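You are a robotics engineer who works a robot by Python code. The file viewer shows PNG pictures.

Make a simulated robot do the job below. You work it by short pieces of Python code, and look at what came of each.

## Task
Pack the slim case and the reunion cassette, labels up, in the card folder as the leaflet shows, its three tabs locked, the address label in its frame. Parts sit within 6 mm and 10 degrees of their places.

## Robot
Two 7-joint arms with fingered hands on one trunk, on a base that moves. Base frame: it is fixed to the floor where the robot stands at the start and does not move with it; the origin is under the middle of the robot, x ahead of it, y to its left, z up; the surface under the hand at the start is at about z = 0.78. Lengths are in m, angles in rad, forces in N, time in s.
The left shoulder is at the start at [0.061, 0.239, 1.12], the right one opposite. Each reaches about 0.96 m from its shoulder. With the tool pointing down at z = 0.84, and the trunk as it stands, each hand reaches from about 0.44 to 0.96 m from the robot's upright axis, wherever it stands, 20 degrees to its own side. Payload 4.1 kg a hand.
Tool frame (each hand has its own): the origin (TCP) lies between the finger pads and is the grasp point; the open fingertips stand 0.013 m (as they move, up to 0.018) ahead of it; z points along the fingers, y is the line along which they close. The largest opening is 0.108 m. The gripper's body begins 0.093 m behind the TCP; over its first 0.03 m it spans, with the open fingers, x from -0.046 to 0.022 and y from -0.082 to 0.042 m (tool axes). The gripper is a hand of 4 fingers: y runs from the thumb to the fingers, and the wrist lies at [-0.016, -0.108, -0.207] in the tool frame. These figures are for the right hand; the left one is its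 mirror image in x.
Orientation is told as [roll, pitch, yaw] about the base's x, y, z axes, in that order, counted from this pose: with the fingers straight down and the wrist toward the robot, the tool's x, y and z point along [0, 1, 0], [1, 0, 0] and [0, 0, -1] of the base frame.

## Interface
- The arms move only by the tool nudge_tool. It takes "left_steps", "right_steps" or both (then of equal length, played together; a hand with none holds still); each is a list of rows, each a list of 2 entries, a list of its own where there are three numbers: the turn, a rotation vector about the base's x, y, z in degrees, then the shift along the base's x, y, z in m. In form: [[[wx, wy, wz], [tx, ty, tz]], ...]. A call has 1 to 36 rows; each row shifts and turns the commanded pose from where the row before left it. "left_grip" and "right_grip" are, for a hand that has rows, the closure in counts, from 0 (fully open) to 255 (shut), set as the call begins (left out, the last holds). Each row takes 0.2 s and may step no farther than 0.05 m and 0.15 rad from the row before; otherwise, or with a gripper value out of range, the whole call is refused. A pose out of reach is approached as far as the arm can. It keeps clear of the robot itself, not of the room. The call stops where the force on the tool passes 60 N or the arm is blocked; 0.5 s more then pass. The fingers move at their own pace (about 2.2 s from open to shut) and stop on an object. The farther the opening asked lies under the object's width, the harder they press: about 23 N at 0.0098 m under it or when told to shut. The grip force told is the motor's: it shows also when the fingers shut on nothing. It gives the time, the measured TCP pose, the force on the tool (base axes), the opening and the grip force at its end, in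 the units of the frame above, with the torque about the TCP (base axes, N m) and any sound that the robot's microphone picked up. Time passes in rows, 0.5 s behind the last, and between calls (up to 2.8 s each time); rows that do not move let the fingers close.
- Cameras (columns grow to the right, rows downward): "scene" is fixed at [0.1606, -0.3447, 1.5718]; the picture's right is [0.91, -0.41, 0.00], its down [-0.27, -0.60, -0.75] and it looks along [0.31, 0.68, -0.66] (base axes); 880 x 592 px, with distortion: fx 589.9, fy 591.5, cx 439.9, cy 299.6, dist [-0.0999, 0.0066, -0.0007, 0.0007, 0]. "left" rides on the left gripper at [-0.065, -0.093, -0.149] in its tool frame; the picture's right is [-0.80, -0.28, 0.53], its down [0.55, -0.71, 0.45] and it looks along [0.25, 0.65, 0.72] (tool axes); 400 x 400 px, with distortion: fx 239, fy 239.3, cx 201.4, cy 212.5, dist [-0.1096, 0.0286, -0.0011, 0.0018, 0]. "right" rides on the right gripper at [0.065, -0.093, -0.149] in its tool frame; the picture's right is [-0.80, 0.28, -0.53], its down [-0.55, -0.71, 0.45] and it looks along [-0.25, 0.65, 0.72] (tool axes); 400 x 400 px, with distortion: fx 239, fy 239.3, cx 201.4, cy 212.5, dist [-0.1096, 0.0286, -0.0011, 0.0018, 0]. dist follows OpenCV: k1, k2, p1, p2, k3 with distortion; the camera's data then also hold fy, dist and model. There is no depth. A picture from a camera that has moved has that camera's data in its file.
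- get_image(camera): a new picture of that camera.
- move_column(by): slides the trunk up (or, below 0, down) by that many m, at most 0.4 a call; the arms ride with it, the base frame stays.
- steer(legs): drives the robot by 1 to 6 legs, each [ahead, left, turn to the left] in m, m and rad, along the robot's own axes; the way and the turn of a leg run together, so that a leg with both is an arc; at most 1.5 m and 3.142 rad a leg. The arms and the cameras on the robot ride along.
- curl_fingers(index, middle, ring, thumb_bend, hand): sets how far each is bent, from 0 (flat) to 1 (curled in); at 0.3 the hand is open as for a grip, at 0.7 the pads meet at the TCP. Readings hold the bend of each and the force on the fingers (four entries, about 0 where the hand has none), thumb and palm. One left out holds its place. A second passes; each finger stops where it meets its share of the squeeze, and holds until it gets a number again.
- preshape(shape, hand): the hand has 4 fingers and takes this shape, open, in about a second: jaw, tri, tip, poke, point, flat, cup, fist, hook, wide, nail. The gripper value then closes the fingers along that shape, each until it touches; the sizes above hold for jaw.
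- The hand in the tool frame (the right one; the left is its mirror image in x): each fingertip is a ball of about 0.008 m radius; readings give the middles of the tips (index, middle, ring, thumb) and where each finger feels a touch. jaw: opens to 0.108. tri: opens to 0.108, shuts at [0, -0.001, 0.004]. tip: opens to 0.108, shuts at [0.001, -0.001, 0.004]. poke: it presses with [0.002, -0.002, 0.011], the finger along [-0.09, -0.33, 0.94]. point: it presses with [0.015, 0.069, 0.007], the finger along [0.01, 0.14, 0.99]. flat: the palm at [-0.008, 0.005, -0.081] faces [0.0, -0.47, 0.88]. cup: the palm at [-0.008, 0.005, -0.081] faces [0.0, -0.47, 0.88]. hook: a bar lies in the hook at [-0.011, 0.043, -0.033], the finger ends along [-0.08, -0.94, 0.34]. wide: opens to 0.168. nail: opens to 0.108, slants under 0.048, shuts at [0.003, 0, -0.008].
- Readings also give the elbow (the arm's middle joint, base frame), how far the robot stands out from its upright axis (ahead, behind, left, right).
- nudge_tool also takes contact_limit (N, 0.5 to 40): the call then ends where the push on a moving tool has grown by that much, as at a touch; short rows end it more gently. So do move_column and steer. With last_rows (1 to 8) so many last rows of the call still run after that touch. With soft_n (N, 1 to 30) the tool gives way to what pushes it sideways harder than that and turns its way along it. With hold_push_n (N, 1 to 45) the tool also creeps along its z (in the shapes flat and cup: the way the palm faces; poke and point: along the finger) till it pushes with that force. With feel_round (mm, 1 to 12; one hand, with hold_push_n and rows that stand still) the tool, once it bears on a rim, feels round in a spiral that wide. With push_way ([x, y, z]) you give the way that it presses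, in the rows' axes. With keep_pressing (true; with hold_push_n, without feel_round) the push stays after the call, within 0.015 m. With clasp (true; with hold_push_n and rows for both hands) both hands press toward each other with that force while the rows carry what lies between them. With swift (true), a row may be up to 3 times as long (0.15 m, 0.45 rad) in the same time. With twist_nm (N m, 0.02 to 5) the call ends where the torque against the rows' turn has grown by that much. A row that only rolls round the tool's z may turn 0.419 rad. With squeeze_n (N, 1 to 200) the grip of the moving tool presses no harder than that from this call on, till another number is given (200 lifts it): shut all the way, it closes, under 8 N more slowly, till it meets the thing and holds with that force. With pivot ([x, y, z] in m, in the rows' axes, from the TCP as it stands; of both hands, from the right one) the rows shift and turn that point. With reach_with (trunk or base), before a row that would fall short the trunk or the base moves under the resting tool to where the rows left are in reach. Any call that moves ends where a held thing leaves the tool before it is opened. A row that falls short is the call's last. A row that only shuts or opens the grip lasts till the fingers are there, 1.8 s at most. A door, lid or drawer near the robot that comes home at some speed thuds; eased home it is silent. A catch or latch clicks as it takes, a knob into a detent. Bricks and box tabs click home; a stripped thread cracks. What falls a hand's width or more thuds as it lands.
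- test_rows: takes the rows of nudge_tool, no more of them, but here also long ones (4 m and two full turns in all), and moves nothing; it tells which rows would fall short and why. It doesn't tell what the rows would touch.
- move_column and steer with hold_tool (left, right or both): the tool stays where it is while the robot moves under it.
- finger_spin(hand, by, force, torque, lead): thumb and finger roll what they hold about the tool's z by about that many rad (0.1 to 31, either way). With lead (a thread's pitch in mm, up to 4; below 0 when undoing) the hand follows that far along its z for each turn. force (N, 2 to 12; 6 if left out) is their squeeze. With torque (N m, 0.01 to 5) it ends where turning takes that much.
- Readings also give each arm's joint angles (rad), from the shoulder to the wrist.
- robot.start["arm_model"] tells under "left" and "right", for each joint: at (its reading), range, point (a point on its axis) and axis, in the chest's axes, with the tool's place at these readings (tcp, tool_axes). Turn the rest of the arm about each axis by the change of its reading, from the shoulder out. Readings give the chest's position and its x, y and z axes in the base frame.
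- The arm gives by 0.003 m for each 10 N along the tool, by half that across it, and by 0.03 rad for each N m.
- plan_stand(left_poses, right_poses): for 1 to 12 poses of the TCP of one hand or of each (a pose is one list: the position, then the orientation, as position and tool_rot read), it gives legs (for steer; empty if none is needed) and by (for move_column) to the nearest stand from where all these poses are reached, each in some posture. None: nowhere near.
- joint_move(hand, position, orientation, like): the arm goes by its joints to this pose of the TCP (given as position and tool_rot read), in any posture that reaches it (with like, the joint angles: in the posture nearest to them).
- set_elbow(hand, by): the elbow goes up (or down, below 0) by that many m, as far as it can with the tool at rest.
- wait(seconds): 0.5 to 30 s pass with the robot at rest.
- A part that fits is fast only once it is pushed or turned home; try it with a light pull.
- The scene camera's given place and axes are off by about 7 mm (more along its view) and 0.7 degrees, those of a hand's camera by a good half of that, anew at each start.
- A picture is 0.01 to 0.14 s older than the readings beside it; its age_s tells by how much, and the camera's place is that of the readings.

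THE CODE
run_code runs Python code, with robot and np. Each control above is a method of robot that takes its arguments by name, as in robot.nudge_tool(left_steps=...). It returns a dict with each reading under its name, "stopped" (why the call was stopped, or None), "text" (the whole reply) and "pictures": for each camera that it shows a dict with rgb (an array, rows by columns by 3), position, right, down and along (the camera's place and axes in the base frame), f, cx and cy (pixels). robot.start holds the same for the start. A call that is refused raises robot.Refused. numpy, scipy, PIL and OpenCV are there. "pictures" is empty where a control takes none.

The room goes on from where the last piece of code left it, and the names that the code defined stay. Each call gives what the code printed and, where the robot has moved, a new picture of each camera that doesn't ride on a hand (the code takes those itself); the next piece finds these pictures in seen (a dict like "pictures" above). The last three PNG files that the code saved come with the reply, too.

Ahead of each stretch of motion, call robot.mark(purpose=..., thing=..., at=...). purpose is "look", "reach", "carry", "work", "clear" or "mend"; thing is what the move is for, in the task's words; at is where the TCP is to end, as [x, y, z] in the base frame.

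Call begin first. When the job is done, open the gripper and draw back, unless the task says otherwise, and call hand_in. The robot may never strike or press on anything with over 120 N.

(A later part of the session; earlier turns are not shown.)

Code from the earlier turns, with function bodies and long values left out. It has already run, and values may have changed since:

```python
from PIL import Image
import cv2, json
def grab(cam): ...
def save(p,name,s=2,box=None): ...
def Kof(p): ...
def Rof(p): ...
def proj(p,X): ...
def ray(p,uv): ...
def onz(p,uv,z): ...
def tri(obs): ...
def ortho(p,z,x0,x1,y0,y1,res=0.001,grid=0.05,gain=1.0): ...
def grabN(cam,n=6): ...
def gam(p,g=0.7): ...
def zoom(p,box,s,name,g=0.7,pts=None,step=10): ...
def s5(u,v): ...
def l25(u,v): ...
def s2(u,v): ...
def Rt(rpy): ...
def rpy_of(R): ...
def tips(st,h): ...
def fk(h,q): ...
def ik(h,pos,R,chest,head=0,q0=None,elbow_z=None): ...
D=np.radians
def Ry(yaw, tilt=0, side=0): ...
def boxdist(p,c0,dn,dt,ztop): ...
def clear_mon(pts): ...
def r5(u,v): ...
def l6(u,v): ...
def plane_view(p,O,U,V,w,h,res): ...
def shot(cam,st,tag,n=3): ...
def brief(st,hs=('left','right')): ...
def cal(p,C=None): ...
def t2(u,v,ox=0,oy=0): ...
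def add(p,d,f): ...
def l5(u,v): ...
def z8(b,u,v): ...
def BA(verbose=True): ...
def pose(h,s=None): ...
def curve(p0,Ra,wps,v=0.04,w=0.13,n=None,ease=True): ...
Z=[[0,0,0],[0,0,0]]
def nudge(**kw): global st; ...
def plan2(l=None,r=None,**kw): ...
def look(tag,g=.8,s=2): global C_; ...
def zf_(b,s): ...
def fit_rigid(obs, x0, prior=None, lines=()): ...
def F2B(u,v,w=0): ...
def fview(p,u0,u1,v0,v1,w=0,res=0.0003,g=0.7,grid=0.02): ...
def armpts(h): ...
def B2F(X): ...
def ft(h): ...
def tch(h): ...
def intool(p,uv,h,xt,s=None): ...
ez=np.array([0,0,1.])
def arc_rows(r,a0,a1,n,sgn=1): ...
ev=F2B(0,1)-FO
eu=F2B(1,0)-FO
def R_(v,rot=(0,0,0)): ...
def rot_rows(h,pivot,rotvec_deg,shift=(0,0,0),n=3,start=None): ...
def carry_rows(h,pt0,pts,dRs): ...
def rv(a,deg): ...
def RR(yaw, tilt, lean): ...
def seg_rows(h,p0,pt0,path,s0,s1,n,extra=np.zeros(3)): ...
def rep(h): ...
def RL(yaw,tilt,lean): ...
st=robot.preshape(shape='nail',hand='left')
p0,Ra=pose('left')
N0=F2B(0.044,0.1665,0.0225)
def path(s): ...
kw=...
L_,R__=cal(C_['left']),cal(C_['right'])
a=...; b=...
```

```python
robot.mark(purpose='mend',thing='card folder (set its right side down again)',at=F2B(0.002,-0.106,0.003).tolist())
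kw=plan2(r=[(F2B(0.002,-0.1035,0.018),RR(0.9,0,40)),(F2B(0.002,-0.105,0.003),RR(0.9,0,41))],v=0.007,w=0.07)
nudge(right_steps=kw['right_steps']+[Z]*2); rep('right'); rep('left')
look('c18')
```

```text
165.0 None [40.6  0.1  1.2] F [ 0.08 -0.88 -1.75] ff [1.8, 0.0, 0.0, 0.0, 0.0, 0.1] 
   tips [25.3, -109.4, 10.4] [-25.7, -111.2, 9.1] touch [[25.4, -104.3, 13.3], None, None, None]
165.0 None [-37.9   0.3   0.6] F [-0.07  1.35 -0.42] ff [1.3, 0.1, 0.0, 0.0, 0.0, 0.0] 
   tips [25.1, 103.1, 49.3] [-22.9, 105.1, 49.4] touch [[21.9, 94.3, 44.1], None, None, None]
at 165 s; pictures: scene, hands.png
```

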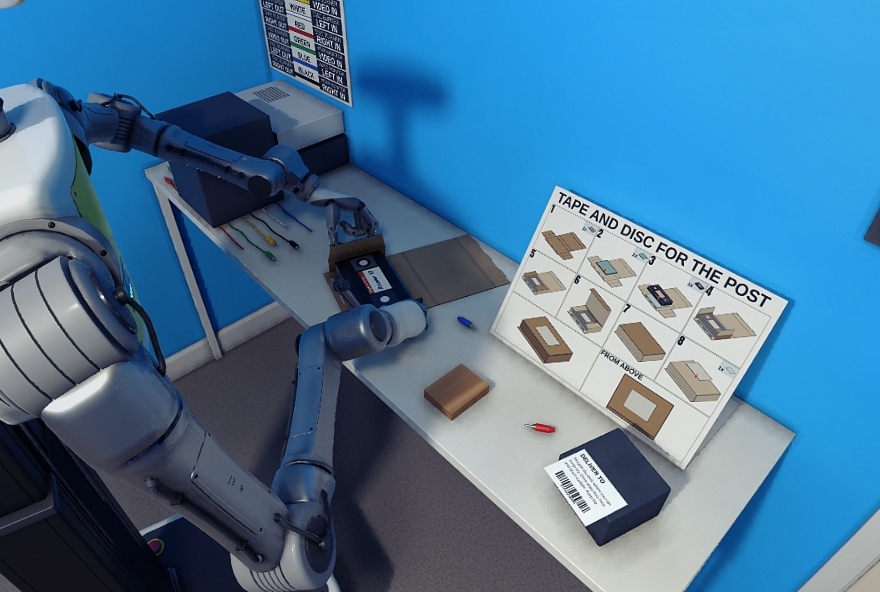

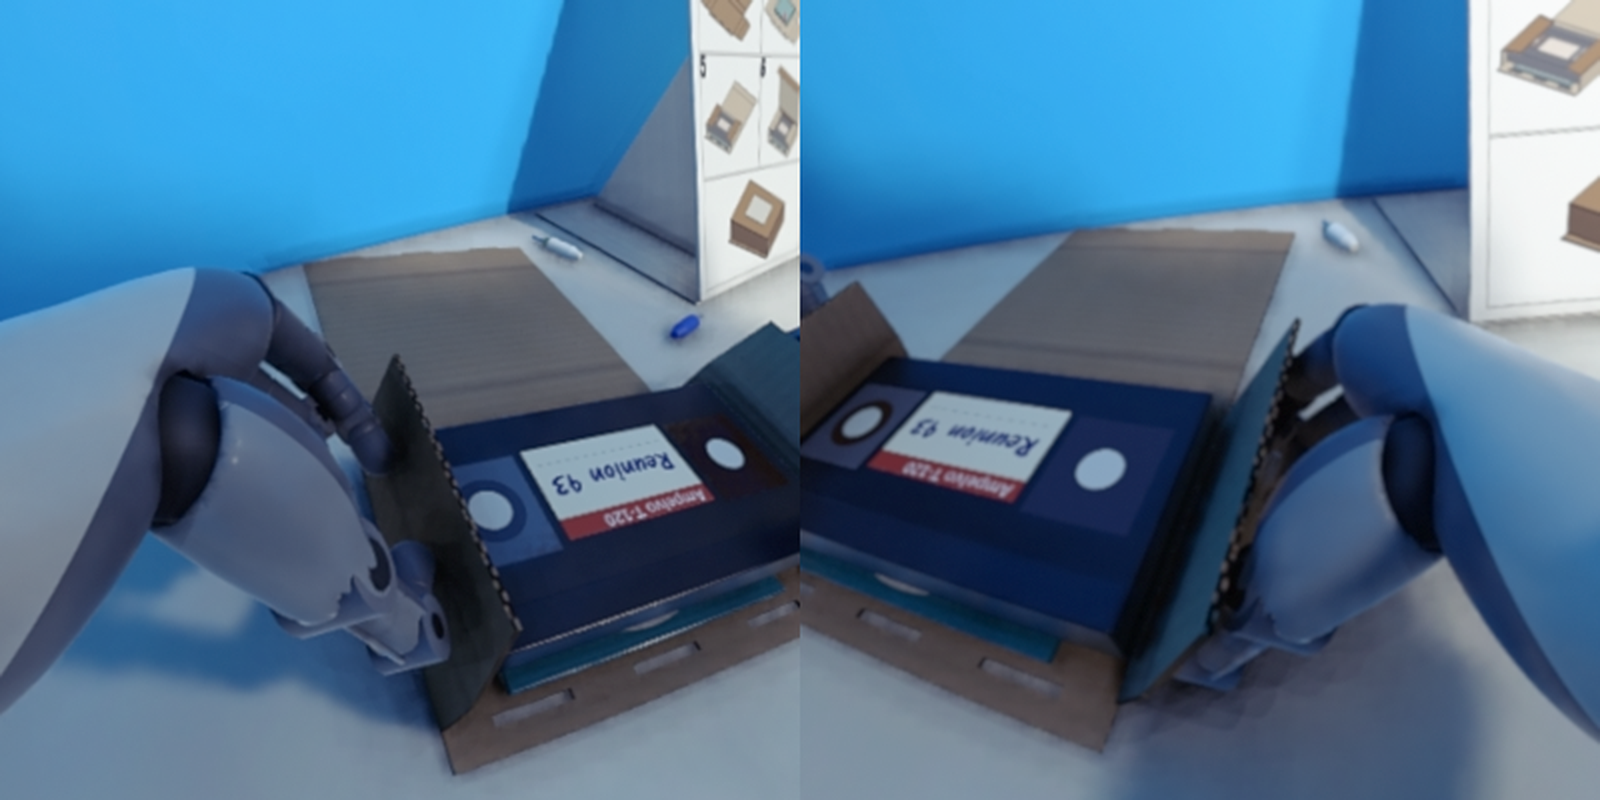

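```python
def onu(p,uv,u):
    d=ray(p,uv); t=((F2B(u,0,0)-p['position'])@eu)/(d@eu); return (B2F(p['position']+d*t[:,None])*1000).round(1)
a=zoom(C_['left']['rgb'],(190,270,400,400),7,None,g=0.45); b=zoom(C_['right']['rgb'],(0,260,210,390),7,None,g=0.45)
Image.fromarray(np.vstack([a,b])).save('a.png')
```

```text
at 165 s; pictures: a.png
```

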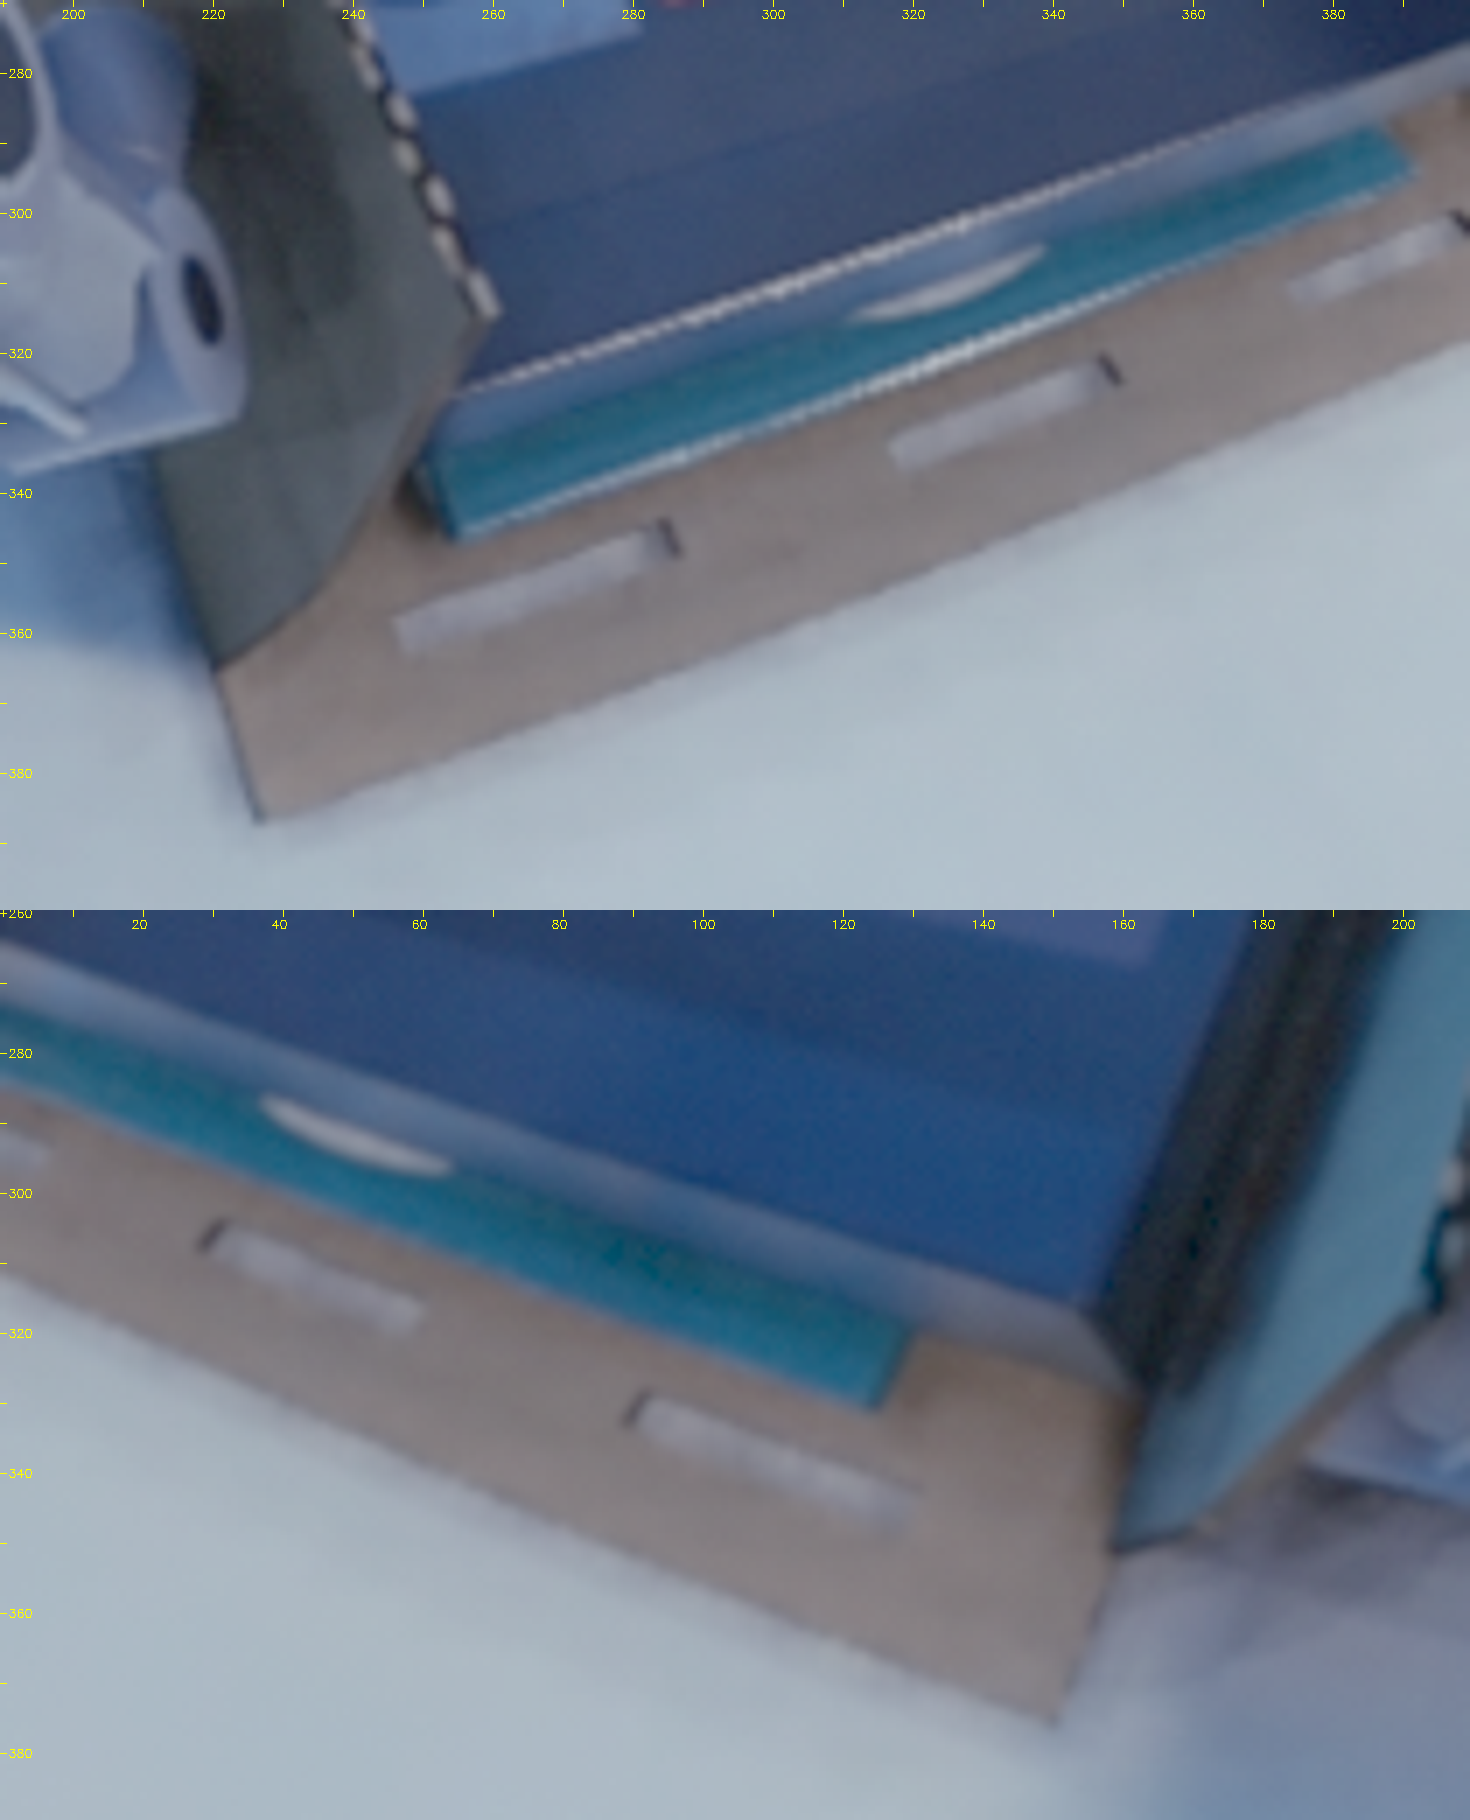

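```python
L_,R__=cal(C_['left']),cal(C_['right'])
f=lambda p,uv,z:(B2F(onz(p,uv,z))*1000).round(1)
print('L: frL,hinge,slots',f(L_,[(226.5,387),(220.5,365.5),(246.5,360.5),(286,346.5),(317,335),(349,322),(374,312)],0.7822).tolist())
print('L: case FL,FR',f(L_,[(255,346),(392,294)],0.7874).tolist())
print('L wall',onu(L_,[(220.5,365.5),(234.5,354)],-0.0645).tolist(),onu(L_,[(259,315)],-0.0565).tolist())
print('R: frR,hinge,slots',f(R__,[(150.5,376),(158,351),(130,345),(90,331),(59.5,318),(29,306)],0.7822).tolist())
print('R: case FR',f(R__,[(124.5,330.5)],0.7874).tolist(),'cass',f(R__,[(155,317.5),(205,197)],0.812).tolist())
for nm,a,b in [('lidR',(260,124),(246.5,116.5)),('hubR',(363,226.5),(150,235)),('hubL',(245,255.5),(33,211)),('caseFR',(392,294),(124.5,330.5))]:
    X,e=tri([(L_,np.array(a)),(R__,np.array(b))]); print(nm,(B2F(X)[0]*1000).round(1),e)
```

```text
L: frL,hinge,slots [[-78.2, 101.5, -0.8], [-64.3, 100.9, -0.8], [-66.7, 81.6, -0.8], [-66.9, 48.3, -0.8], [-67.1, 19.3, -0.8], [-67.0, -14.3, -0.8], [-67.3, -43.4, -0.8]]
L: case FL,FR [[-60.0, 73.1, 4.4], [-60.1, -69.2, 4.4]]
L wall [[-64.5, 101.3, 1.1], [-64.5, 96.7, 31.6]] [[-56.5, 87.8, 71.0]]
R: frR,hinge,slots [[-81.3, -95.2, -0.8], [-66.7, -94.0, -0.8], [-68.8, -74.4, -0.8], [-69.4, -41.8, -0.8], [-68.8, -12.4, -0.8], [-69.1, 20.5, -0.8]]
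R: case FR [[-62.4, -68.8, 4.4]] cass [[-55.1, -95.4, 29.0], [47.1, -95.0, 29.0]]
lidR [265.5 -94.6   0.6] [array([-0. ,  0.2]), array([ 0. , -0.3])]
hubR [ -0.2 -67.2  30.8] [array([0.2, 0.9]), array([ 0.3, -1.2])]
hubL [ 1.4 60.4 29. ] [array([0.1, 0.3]), array([ 0.1, -0.3])]
caseFR [-61.2 -68.8   4.5] [array([0.7, 1.2]), array([ 0.7, -1.7])]
at 165 s; pictures: none, as the robot has not moved
```

```python
print(B2F(pose('left')[0]),B2F(pose('right')[0]))
kw=plan2(l=[(F2B(0.001,0.113,0.039),RL(0.9,0,38)),(F2B(0.001,0.114,0.022),RL(0.9,0,38)),(F2B(0.001,0.109,0.012),RL(0.9,0,38))],
         r=[(F2B(0.001,-0.115,0.006),RR(0.9,0,40)),(F2B(0.0,-0.133,0.030),RR(0.9,0,39)),(F2B(0.0,-0.129,0.038),RR(0.9,0,38))],v=0.008,w=0.07)
robot.mark(purpose='reach',thing='right side wall of the card folder',at=F2B(0,-0.129,0.038).tolist())
nudge(left_steps=kw['left_steps']+[Z]*2,right_steps=kw['right_steps']+[Z]*2); rep('left'); rep('right'); print(clear_mon(armpts('left')),B2F(pose('left')[0]),B2F(pose('right')[0]))
look('c19')
```

```text
[[0.00090421 0.09905888 0.0424    ]] [[ 0.00034707 -0.10505692  0.0035    ]]
167.5 None [-38.2  -0.1   0.7] F [-0.03  1.38  0.32] ff [1.0, 0.1, 0.0, 0.0, 0.0, 0.0] 
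   tips [21.8, 112.6, 16.7] [-21.1, 114.6, 17.5] touch [[19.8, 105.9, 18.1], None, None, None]
167.5 None [38.3 -0.3  1.1] F [-0.27 -0.81 -0.76] ff [0.7, 0.0, 0.0, 0.0, 0.1, 0.0] 
   tips [28.0, -131.2, 46.3] [-24.4, -133.1, 44.6] touch [[28.3, -125.2, 48.6], None, None, None]
0.09196754727686272 [[-0.00025334  0.10827789  0.0097    ]] [[ 0.0017035  -0.12728055  0.039     ]]
at 167 s; pictures: scene, hands.png
```

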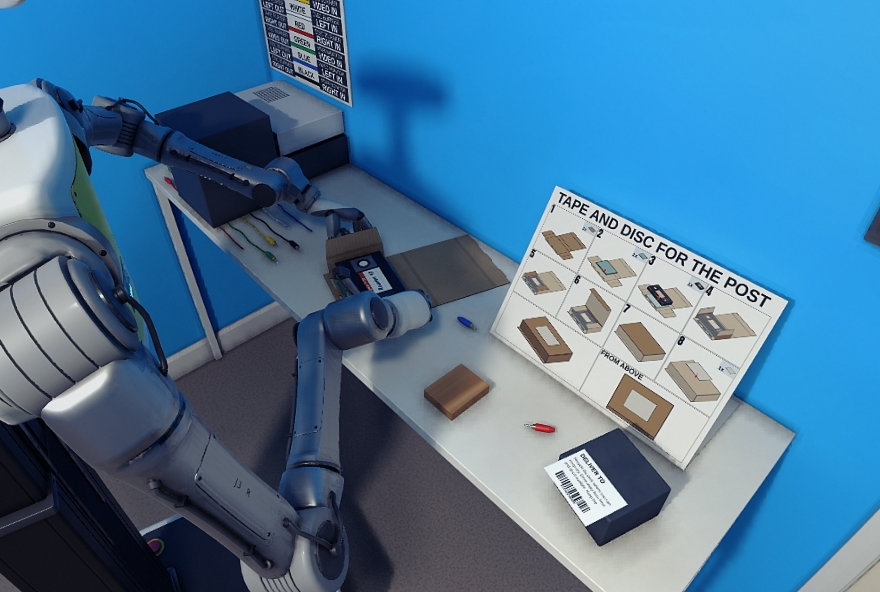

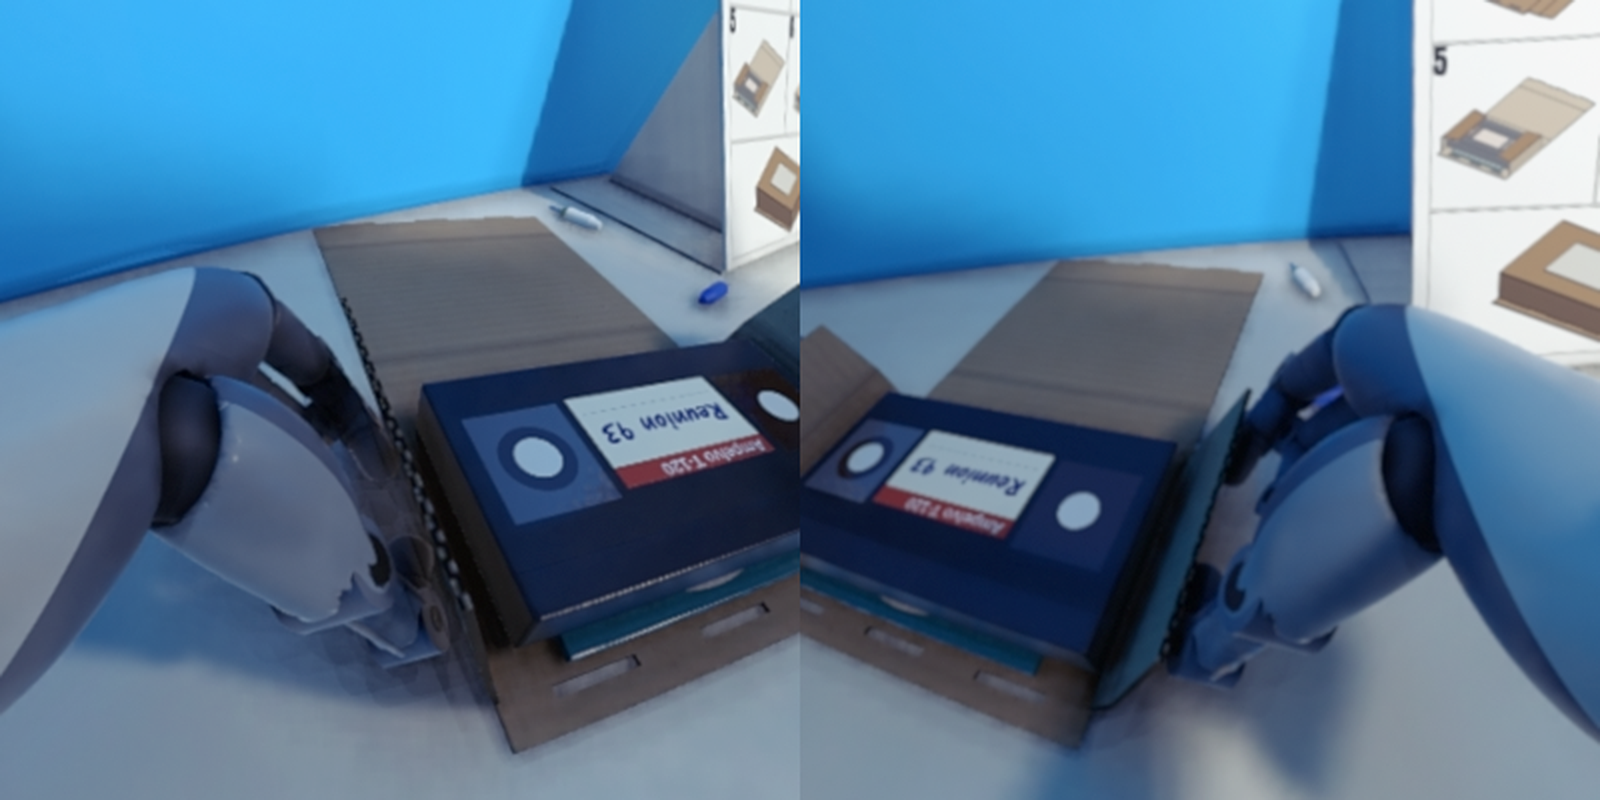

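```python
kw=plan2(l=[(F2B(0.001,0.1055,0.011),RL(0.9,0,38)),(F2B(0.001,0.102,0.0115),RL(0.9,0,38))],
         r=[(F2B(0.001,-0.112,0.043),RR(0.9,0,38)),(F2B(0.001,-0.094,0.0425),RR(0.9,0,38))],v=0.006,w=0.07)
robot.mark(purpose='work',thing='both side walls of the card folder',at=F2B(0.001,-0.094,0.0425).tolist())
nudge(left_steps=kw['left_steps']+[Z]*2,right_steps=kw['right_steps']+[Z]*2); rep('left'); rep('right'); print(clear_mon(armpts('left')),B2F(pose('left')[0]),B2F(pose('right')[0]))
look('c20')
```

```text
169.4 None [-37.7  -0.3   1.3] F [0.1  3.29 0.  ] ff [2.9, 0.0, 0.1, 0.0, 0.0, 0.0] 
   tips [25.5, 107.3, 19.3] [-20.8, 109.3, 20.1] touch [[24.1, 99.9, 13.9], None, None, None]
169.4 None [37.8  0.   1. ] F [ 0.42 -2.59 -0.35] ff [2.5, 0.0, 0.1, 0.0, 0.0, 0.1] 
   tips [25.7, -99.5, 47.2] [-25.5, -101.2, 46.4] touch [[23.2, -91.3, 42.1], None, None, None]
0.0965183459422172 [[0.00297202 0.10342742 0.013     ]] [[ 0.00059555 -0.09545961  0.0406    ]]
at 169 s; pictures: scene, hands.png
```

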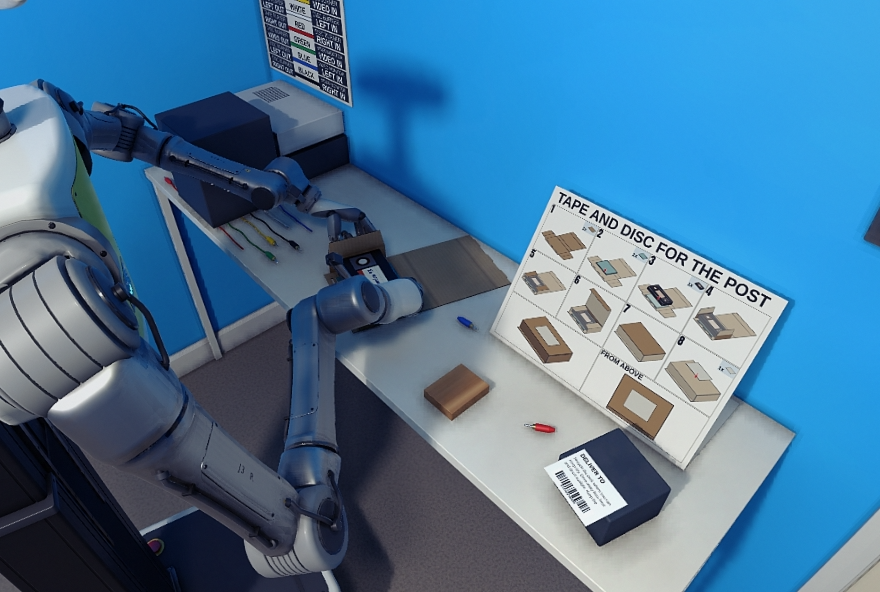

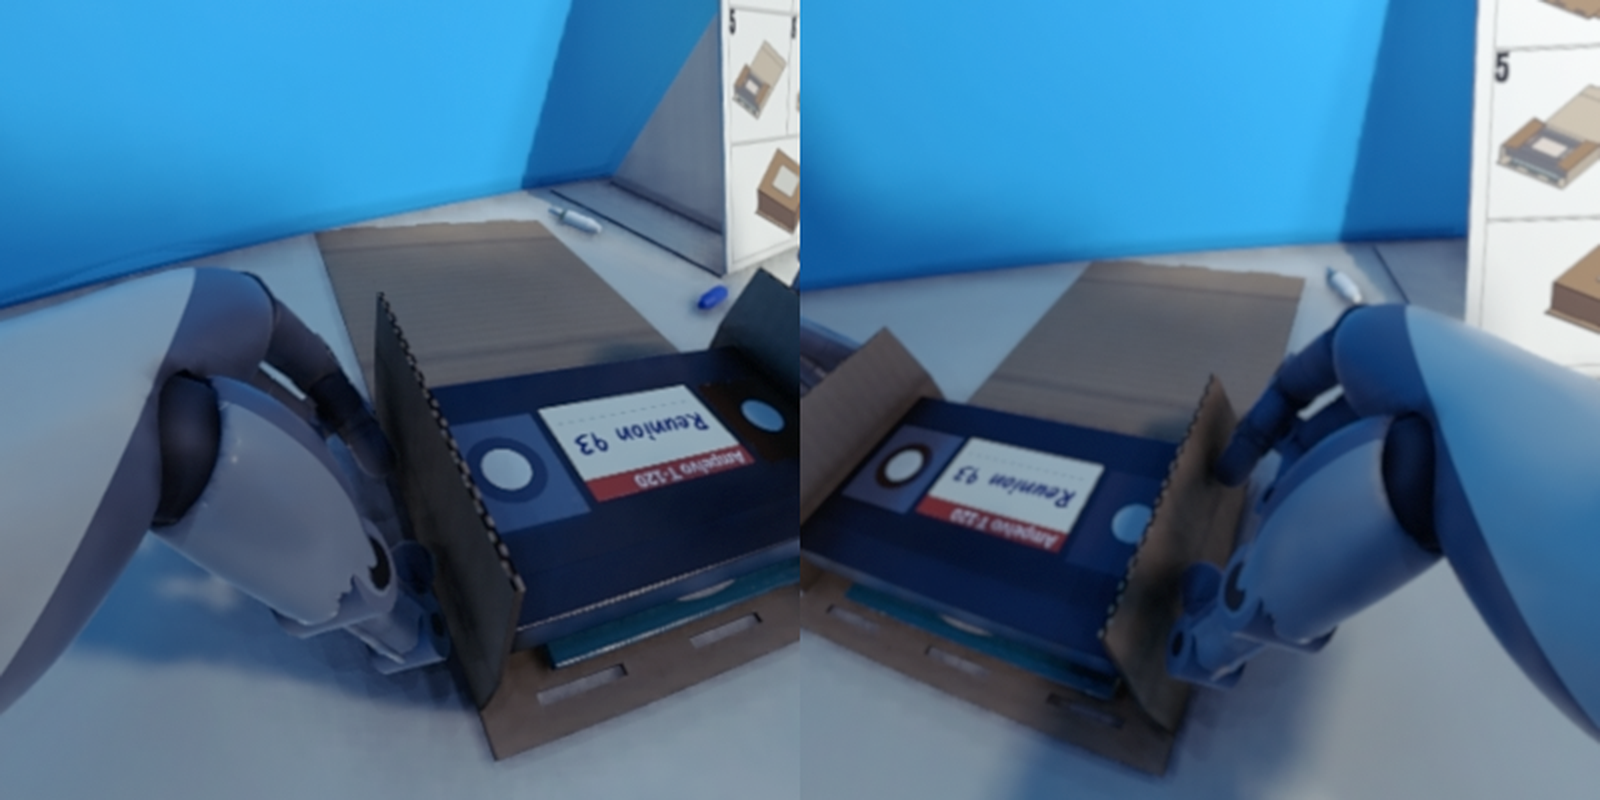

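```python
def blob(p,uv,r=16,dark=False):
    g=p['rgb'].astype(float).mean(2); u,v=int(uv[0]),int(uv[1]); w=g[max(0,v-r):v+r+1,max(0,u-r):u+r+1]
    c=g[v-1:v+2,u-1:u+2].mean(); bg=np.percentile(w,85 if dark else 25); m=((w<(c+bg)/2) if dark else (w>(c+bg)/2)).astype(np.uint8)
    n,lab=cv2.connectedComponents(m); m=lab==lab[v-max(0,v-r),u-max(0,u-r)]; yy,xx=np.nonzero(m)
    return np.array([xx.mean()+max(0,u-r),yy.mean()+max(0,v-r)])
L_,R__=cal(C_['left']),cal(C_['right'])
hl=blob(L_,(253,234.5)); hr=blob(L_,(381,208)); print(hl,hr,f(L_,[hl,hr],0.812).tolist(), f(R__,[blob(R__,(52,233))],0.812).tolist())
a=zoom(C_['left']['rgb'],(190,270,400,400),7,None,g=0.45); b=zoom(C_['right']['rgb'],(0,270,210,400),7,None,g=0.45)
Image.fromarray(np.vstack([a,b])).save('a.png')
```

```text
[252.97150259 234.15284974] [380.66995074 207.26108374] [[3.0, 66.0, 29.0], [3.0, -64.0, 29.0]] [[1.7, 66.7, 29.0]]
at 169 s; pictures: a.png
```

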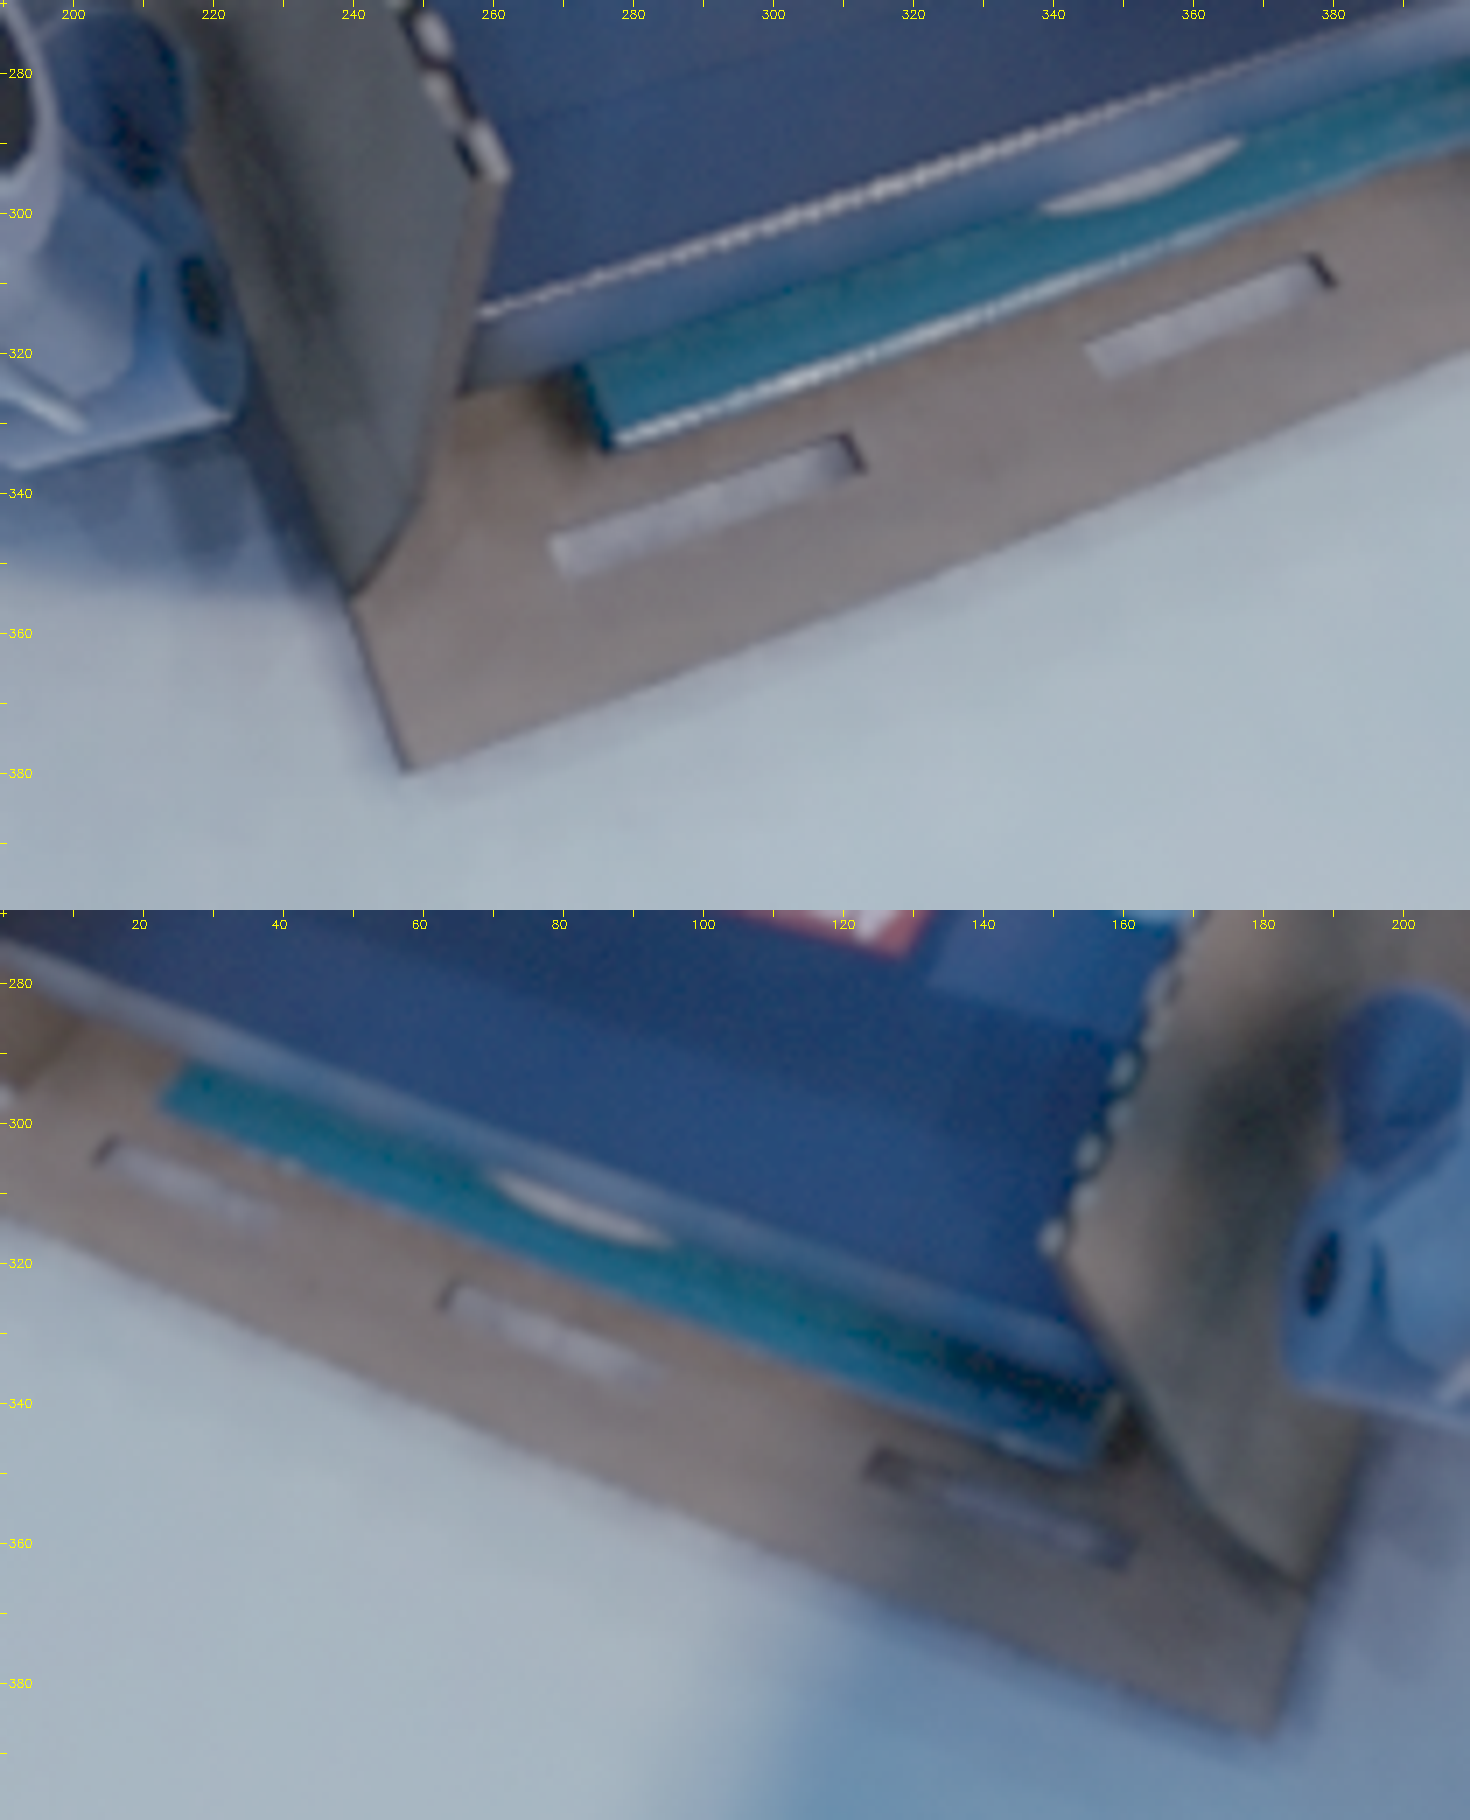

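```python
print('L: frL,hinge,slots',f(L_,[(247.5,380),(239.5,355),(269,349),(312,334),(346,321),(379,308.5)],0.7822).tolist())
print('L: case FL',f(L_,[(277,333)],0.7874).tolist())
print('L wall',onu(L_,[(239.5,355),(249,341)],-0.0645).tolist(),onu(L_,[(260,294)],-0.0565).tolist())
print('R: frR,hinge,slots',f(R__,[(181.5,388),(187,367),(161,362),(123.5,348.5),(94,336.5),(63,324.5),(39,314),(14,304)],0.7822).tolist())
print('R: case FR,FL',f(R__,[(155,349),(22,297)],0.7874).tolist())
print('R wall',onu(R__,[(187,367),(171.5,355)],-0.066).tolist(),onu(R__,[(150,318)],-0.058).tolist())
```

```text
L: frL,hinge,slots [[-78.6, 98.5, -0.8], [-64.3, 97.9, -0.8], [-66.5, 78.2, -0.8], [-66.8, 45.2, -0.8], [-66.8, 15.5, -0.8], [-67.2, -17.0, -0.8]]
L: case FL [[-59.8, 70.8, 4.4]]
L wall [[-64.5, 98.3, 0.6], [-64.5, 100.0, 33.9]] [[-56.5, 101.4, 73.6]]
R: frR,hinge,slots [[-79.6, -100.8, -0.8], [-65.3, -100.3, -0.8], [-67.8, -80.0, -0.8], [-67.9, -47.1, -0.8], [-67.4, -18.2, -0.8], [-67.7, 14.9, -0.8], [-67.3, 44.0, -0.8], [-67.8, 76.7, -0.8]]
R: case FR,FL [[-61.3, -73.4, 4.4], [-60.3, 68.7, 4.4]]
R wall [[-66.0, -101.1, 4.4], [-66.0, -93.8, 33.1]] [[-58.0, -84.9, 72.4]]
at 169 s; pictures: none, as the robot has not moved
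```

```python
du=-0.028
Rl_,Rr_=RL(2.4,0,38),RR(-0.6,0,38)
r1=[R_(eu*du*x) for x in (0.1,0.2,0.25,0.25,0.15,0.05)]
pl,Ral=pose('left'); pr,Rar=pose('right')
# start the second part from the commanded poses
l2=curve(F2B(0.001+du,0.102,0.0115),Ral,[(F2B(du,0.114,0.017),Rl_),(F2B(du,0.126,0.036),Rl_),(F2B(du,0.125,0.046),Rl_)],v=0.008,w=0.07,n=7)
r2=curve(F2B(0.001+du,-0.094,0.0425),Rar,[(F2B(du,-0.112,0.041),Rr_),(F2B(du,-0.128,0.039),Rr_),(F2B(du,-0.127,0.046),Rr_)],v=0.008,w=0.07,n=7)
robot.mark(purpose='work',thing='card folder (draw it clear of the wall)',at=F2B(du,-0.094,0.0425).tolist())
nudge(left_steps=r1,right_steps=r1); rep('left'); rep('right')
robot.mark(purpose='reach',thing='both side flaps of the card folder',at=F2B(du,-0.127,0.046).tolist())
nudge(left_steps=l2,right_steps=r2); rep('left'); rep('right'); print(clear_mon(armpts('left')),B2F(pose('left')[0]),B2F(pose('right')[0]))
look('c21')
```

```text
171.1 None [-37.8  -0.4   1.3] F [ 0.4  2.6 -0.6] ff [3.1, 0.0, 0.1, 0.1, 0.0, 0.0] 
   tips [-2.4, 107.3, 19.8] [-48.3, 108.8, 20.4] touch [[-3.7, 98.4, 15.1], None, None, None]
171.1 None [38.   0.   0.7] F [ 0.6 -2.   1.2] ff [2.4, 0.0, 0.0, 0.0, 1.0, 0.0] 
   tips [-2.6, -98.9, 48.7] [-54.1, -100.8, 47.9] touch [[-5.4, -91.5, 44.4], None, None, [-49.6, -90.9, 44.3]]
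173.0 None [-38.3   0.9   1.7] F [ 0.6  0.7 -0.8] ff [0.2, 0.0, 0.0, 0.0, 0.3, 0.0] 
   tips [-2.2, 131.3, 53.7] [-51.2, 132.0, 55.0] touch []
173.0 None [38.2  0.7 -0.5] F [ 0.   0.  -0.7] ff [0.1, 0.0, 0.0, 0.0, 0.5, 0.0] 
   tips [-2.6, -133.8, 51.0] [-55.1, -135.0, 51.0] touch [None, None, None, [-55.1, -128.3, 54.9]]
0.09430447199516456 [[-0.02677482  0.12649028  0.0473    ]] [[-0.02894078 -0.12990689  0.0449    ]]
at 173 s; pictures: scene, hands.png
```

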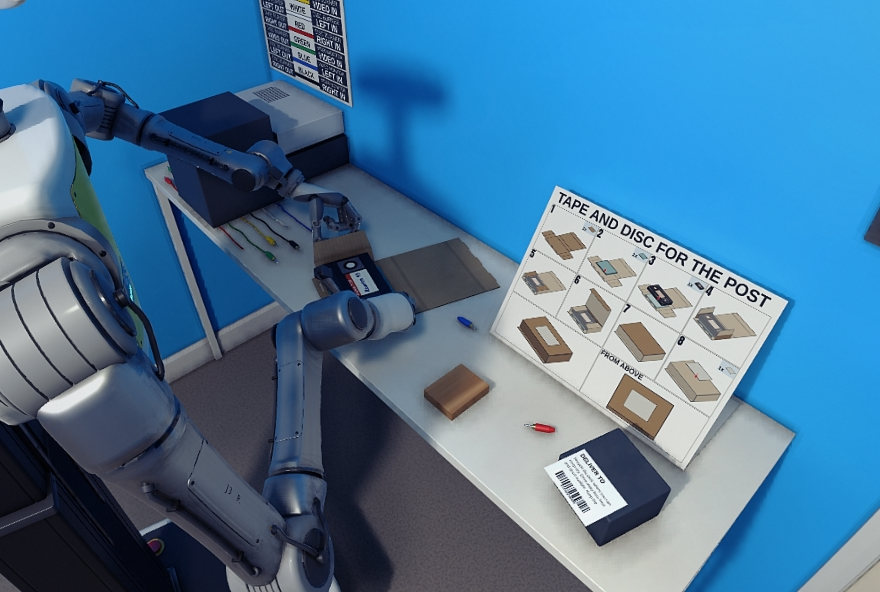

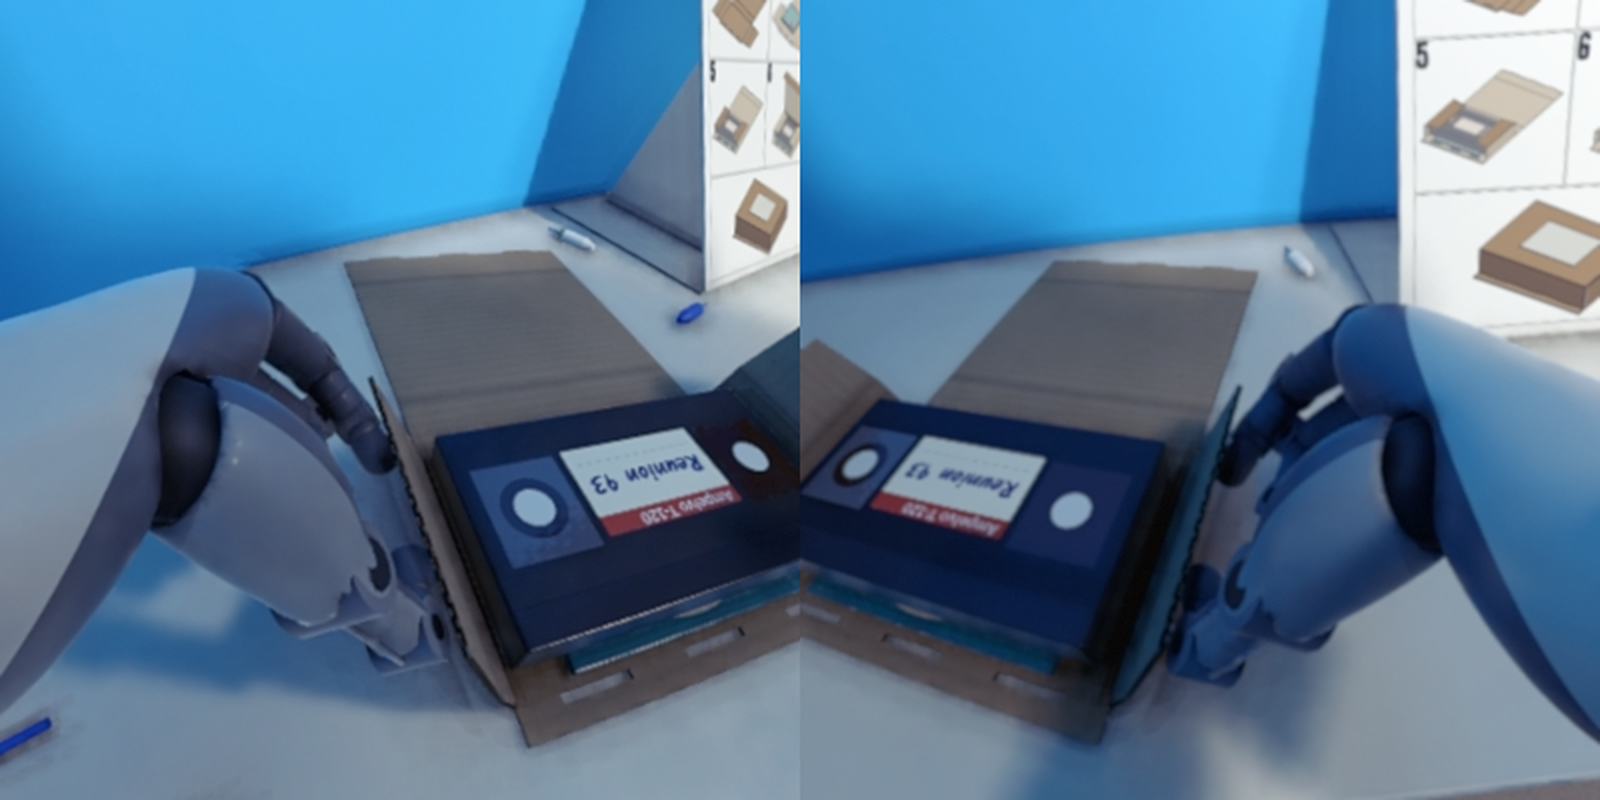

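```python
L_,R__=cal(C_['left']),cal(C_['right'])
a=zoom(C_['left']['rgb'],(160,115,400,385),4,None,g=0.5); b=zoom(C_['right']['rgb'],(0,115,240,385),4,None,g=0.5)
Image.fromarray(np.hstack([a,b])).save('a.png')
for nm,a,b in [('lidR',(275.5,125.5),(228.5,135.5)),('lidL',(172.5,131.5),(126.5,130.5)),('hubL',blob(L_,(267,253.5)),blob(R__,(28.5,232))),('hubR',blob(L_,(375.5,228)),blob(R__,(135,255))),('flapL',(186,188.5),(8.5,169.5))]:
    X,e=tri([(L_,np.array(a)),(R__,np.array(b))]); print(nm,(B2F(X)[0]*1000).round(1),e)
```

```text
lidR [243.4 -98.2  -0.7] [array([ 0. , -0.4]), array([-0. ,  0.5])]
lidL [240.6  96.   -0.9] [array([-0. , -0.4]), array([0. , 0.3])]
hubL [-26.1  65.3  29.3] [array([-0. , -0.1]), array([-0. ,  0.1])]
hubR [-25.  -63.2  29.4] [array([-0., -0.]), array([-0.,  0.])]
flapL [ 28.1 124.9  64.6] [array([-0. , -0.2]), array([-0. ,  0.1])]
at 173 s; pictures: a.png
```

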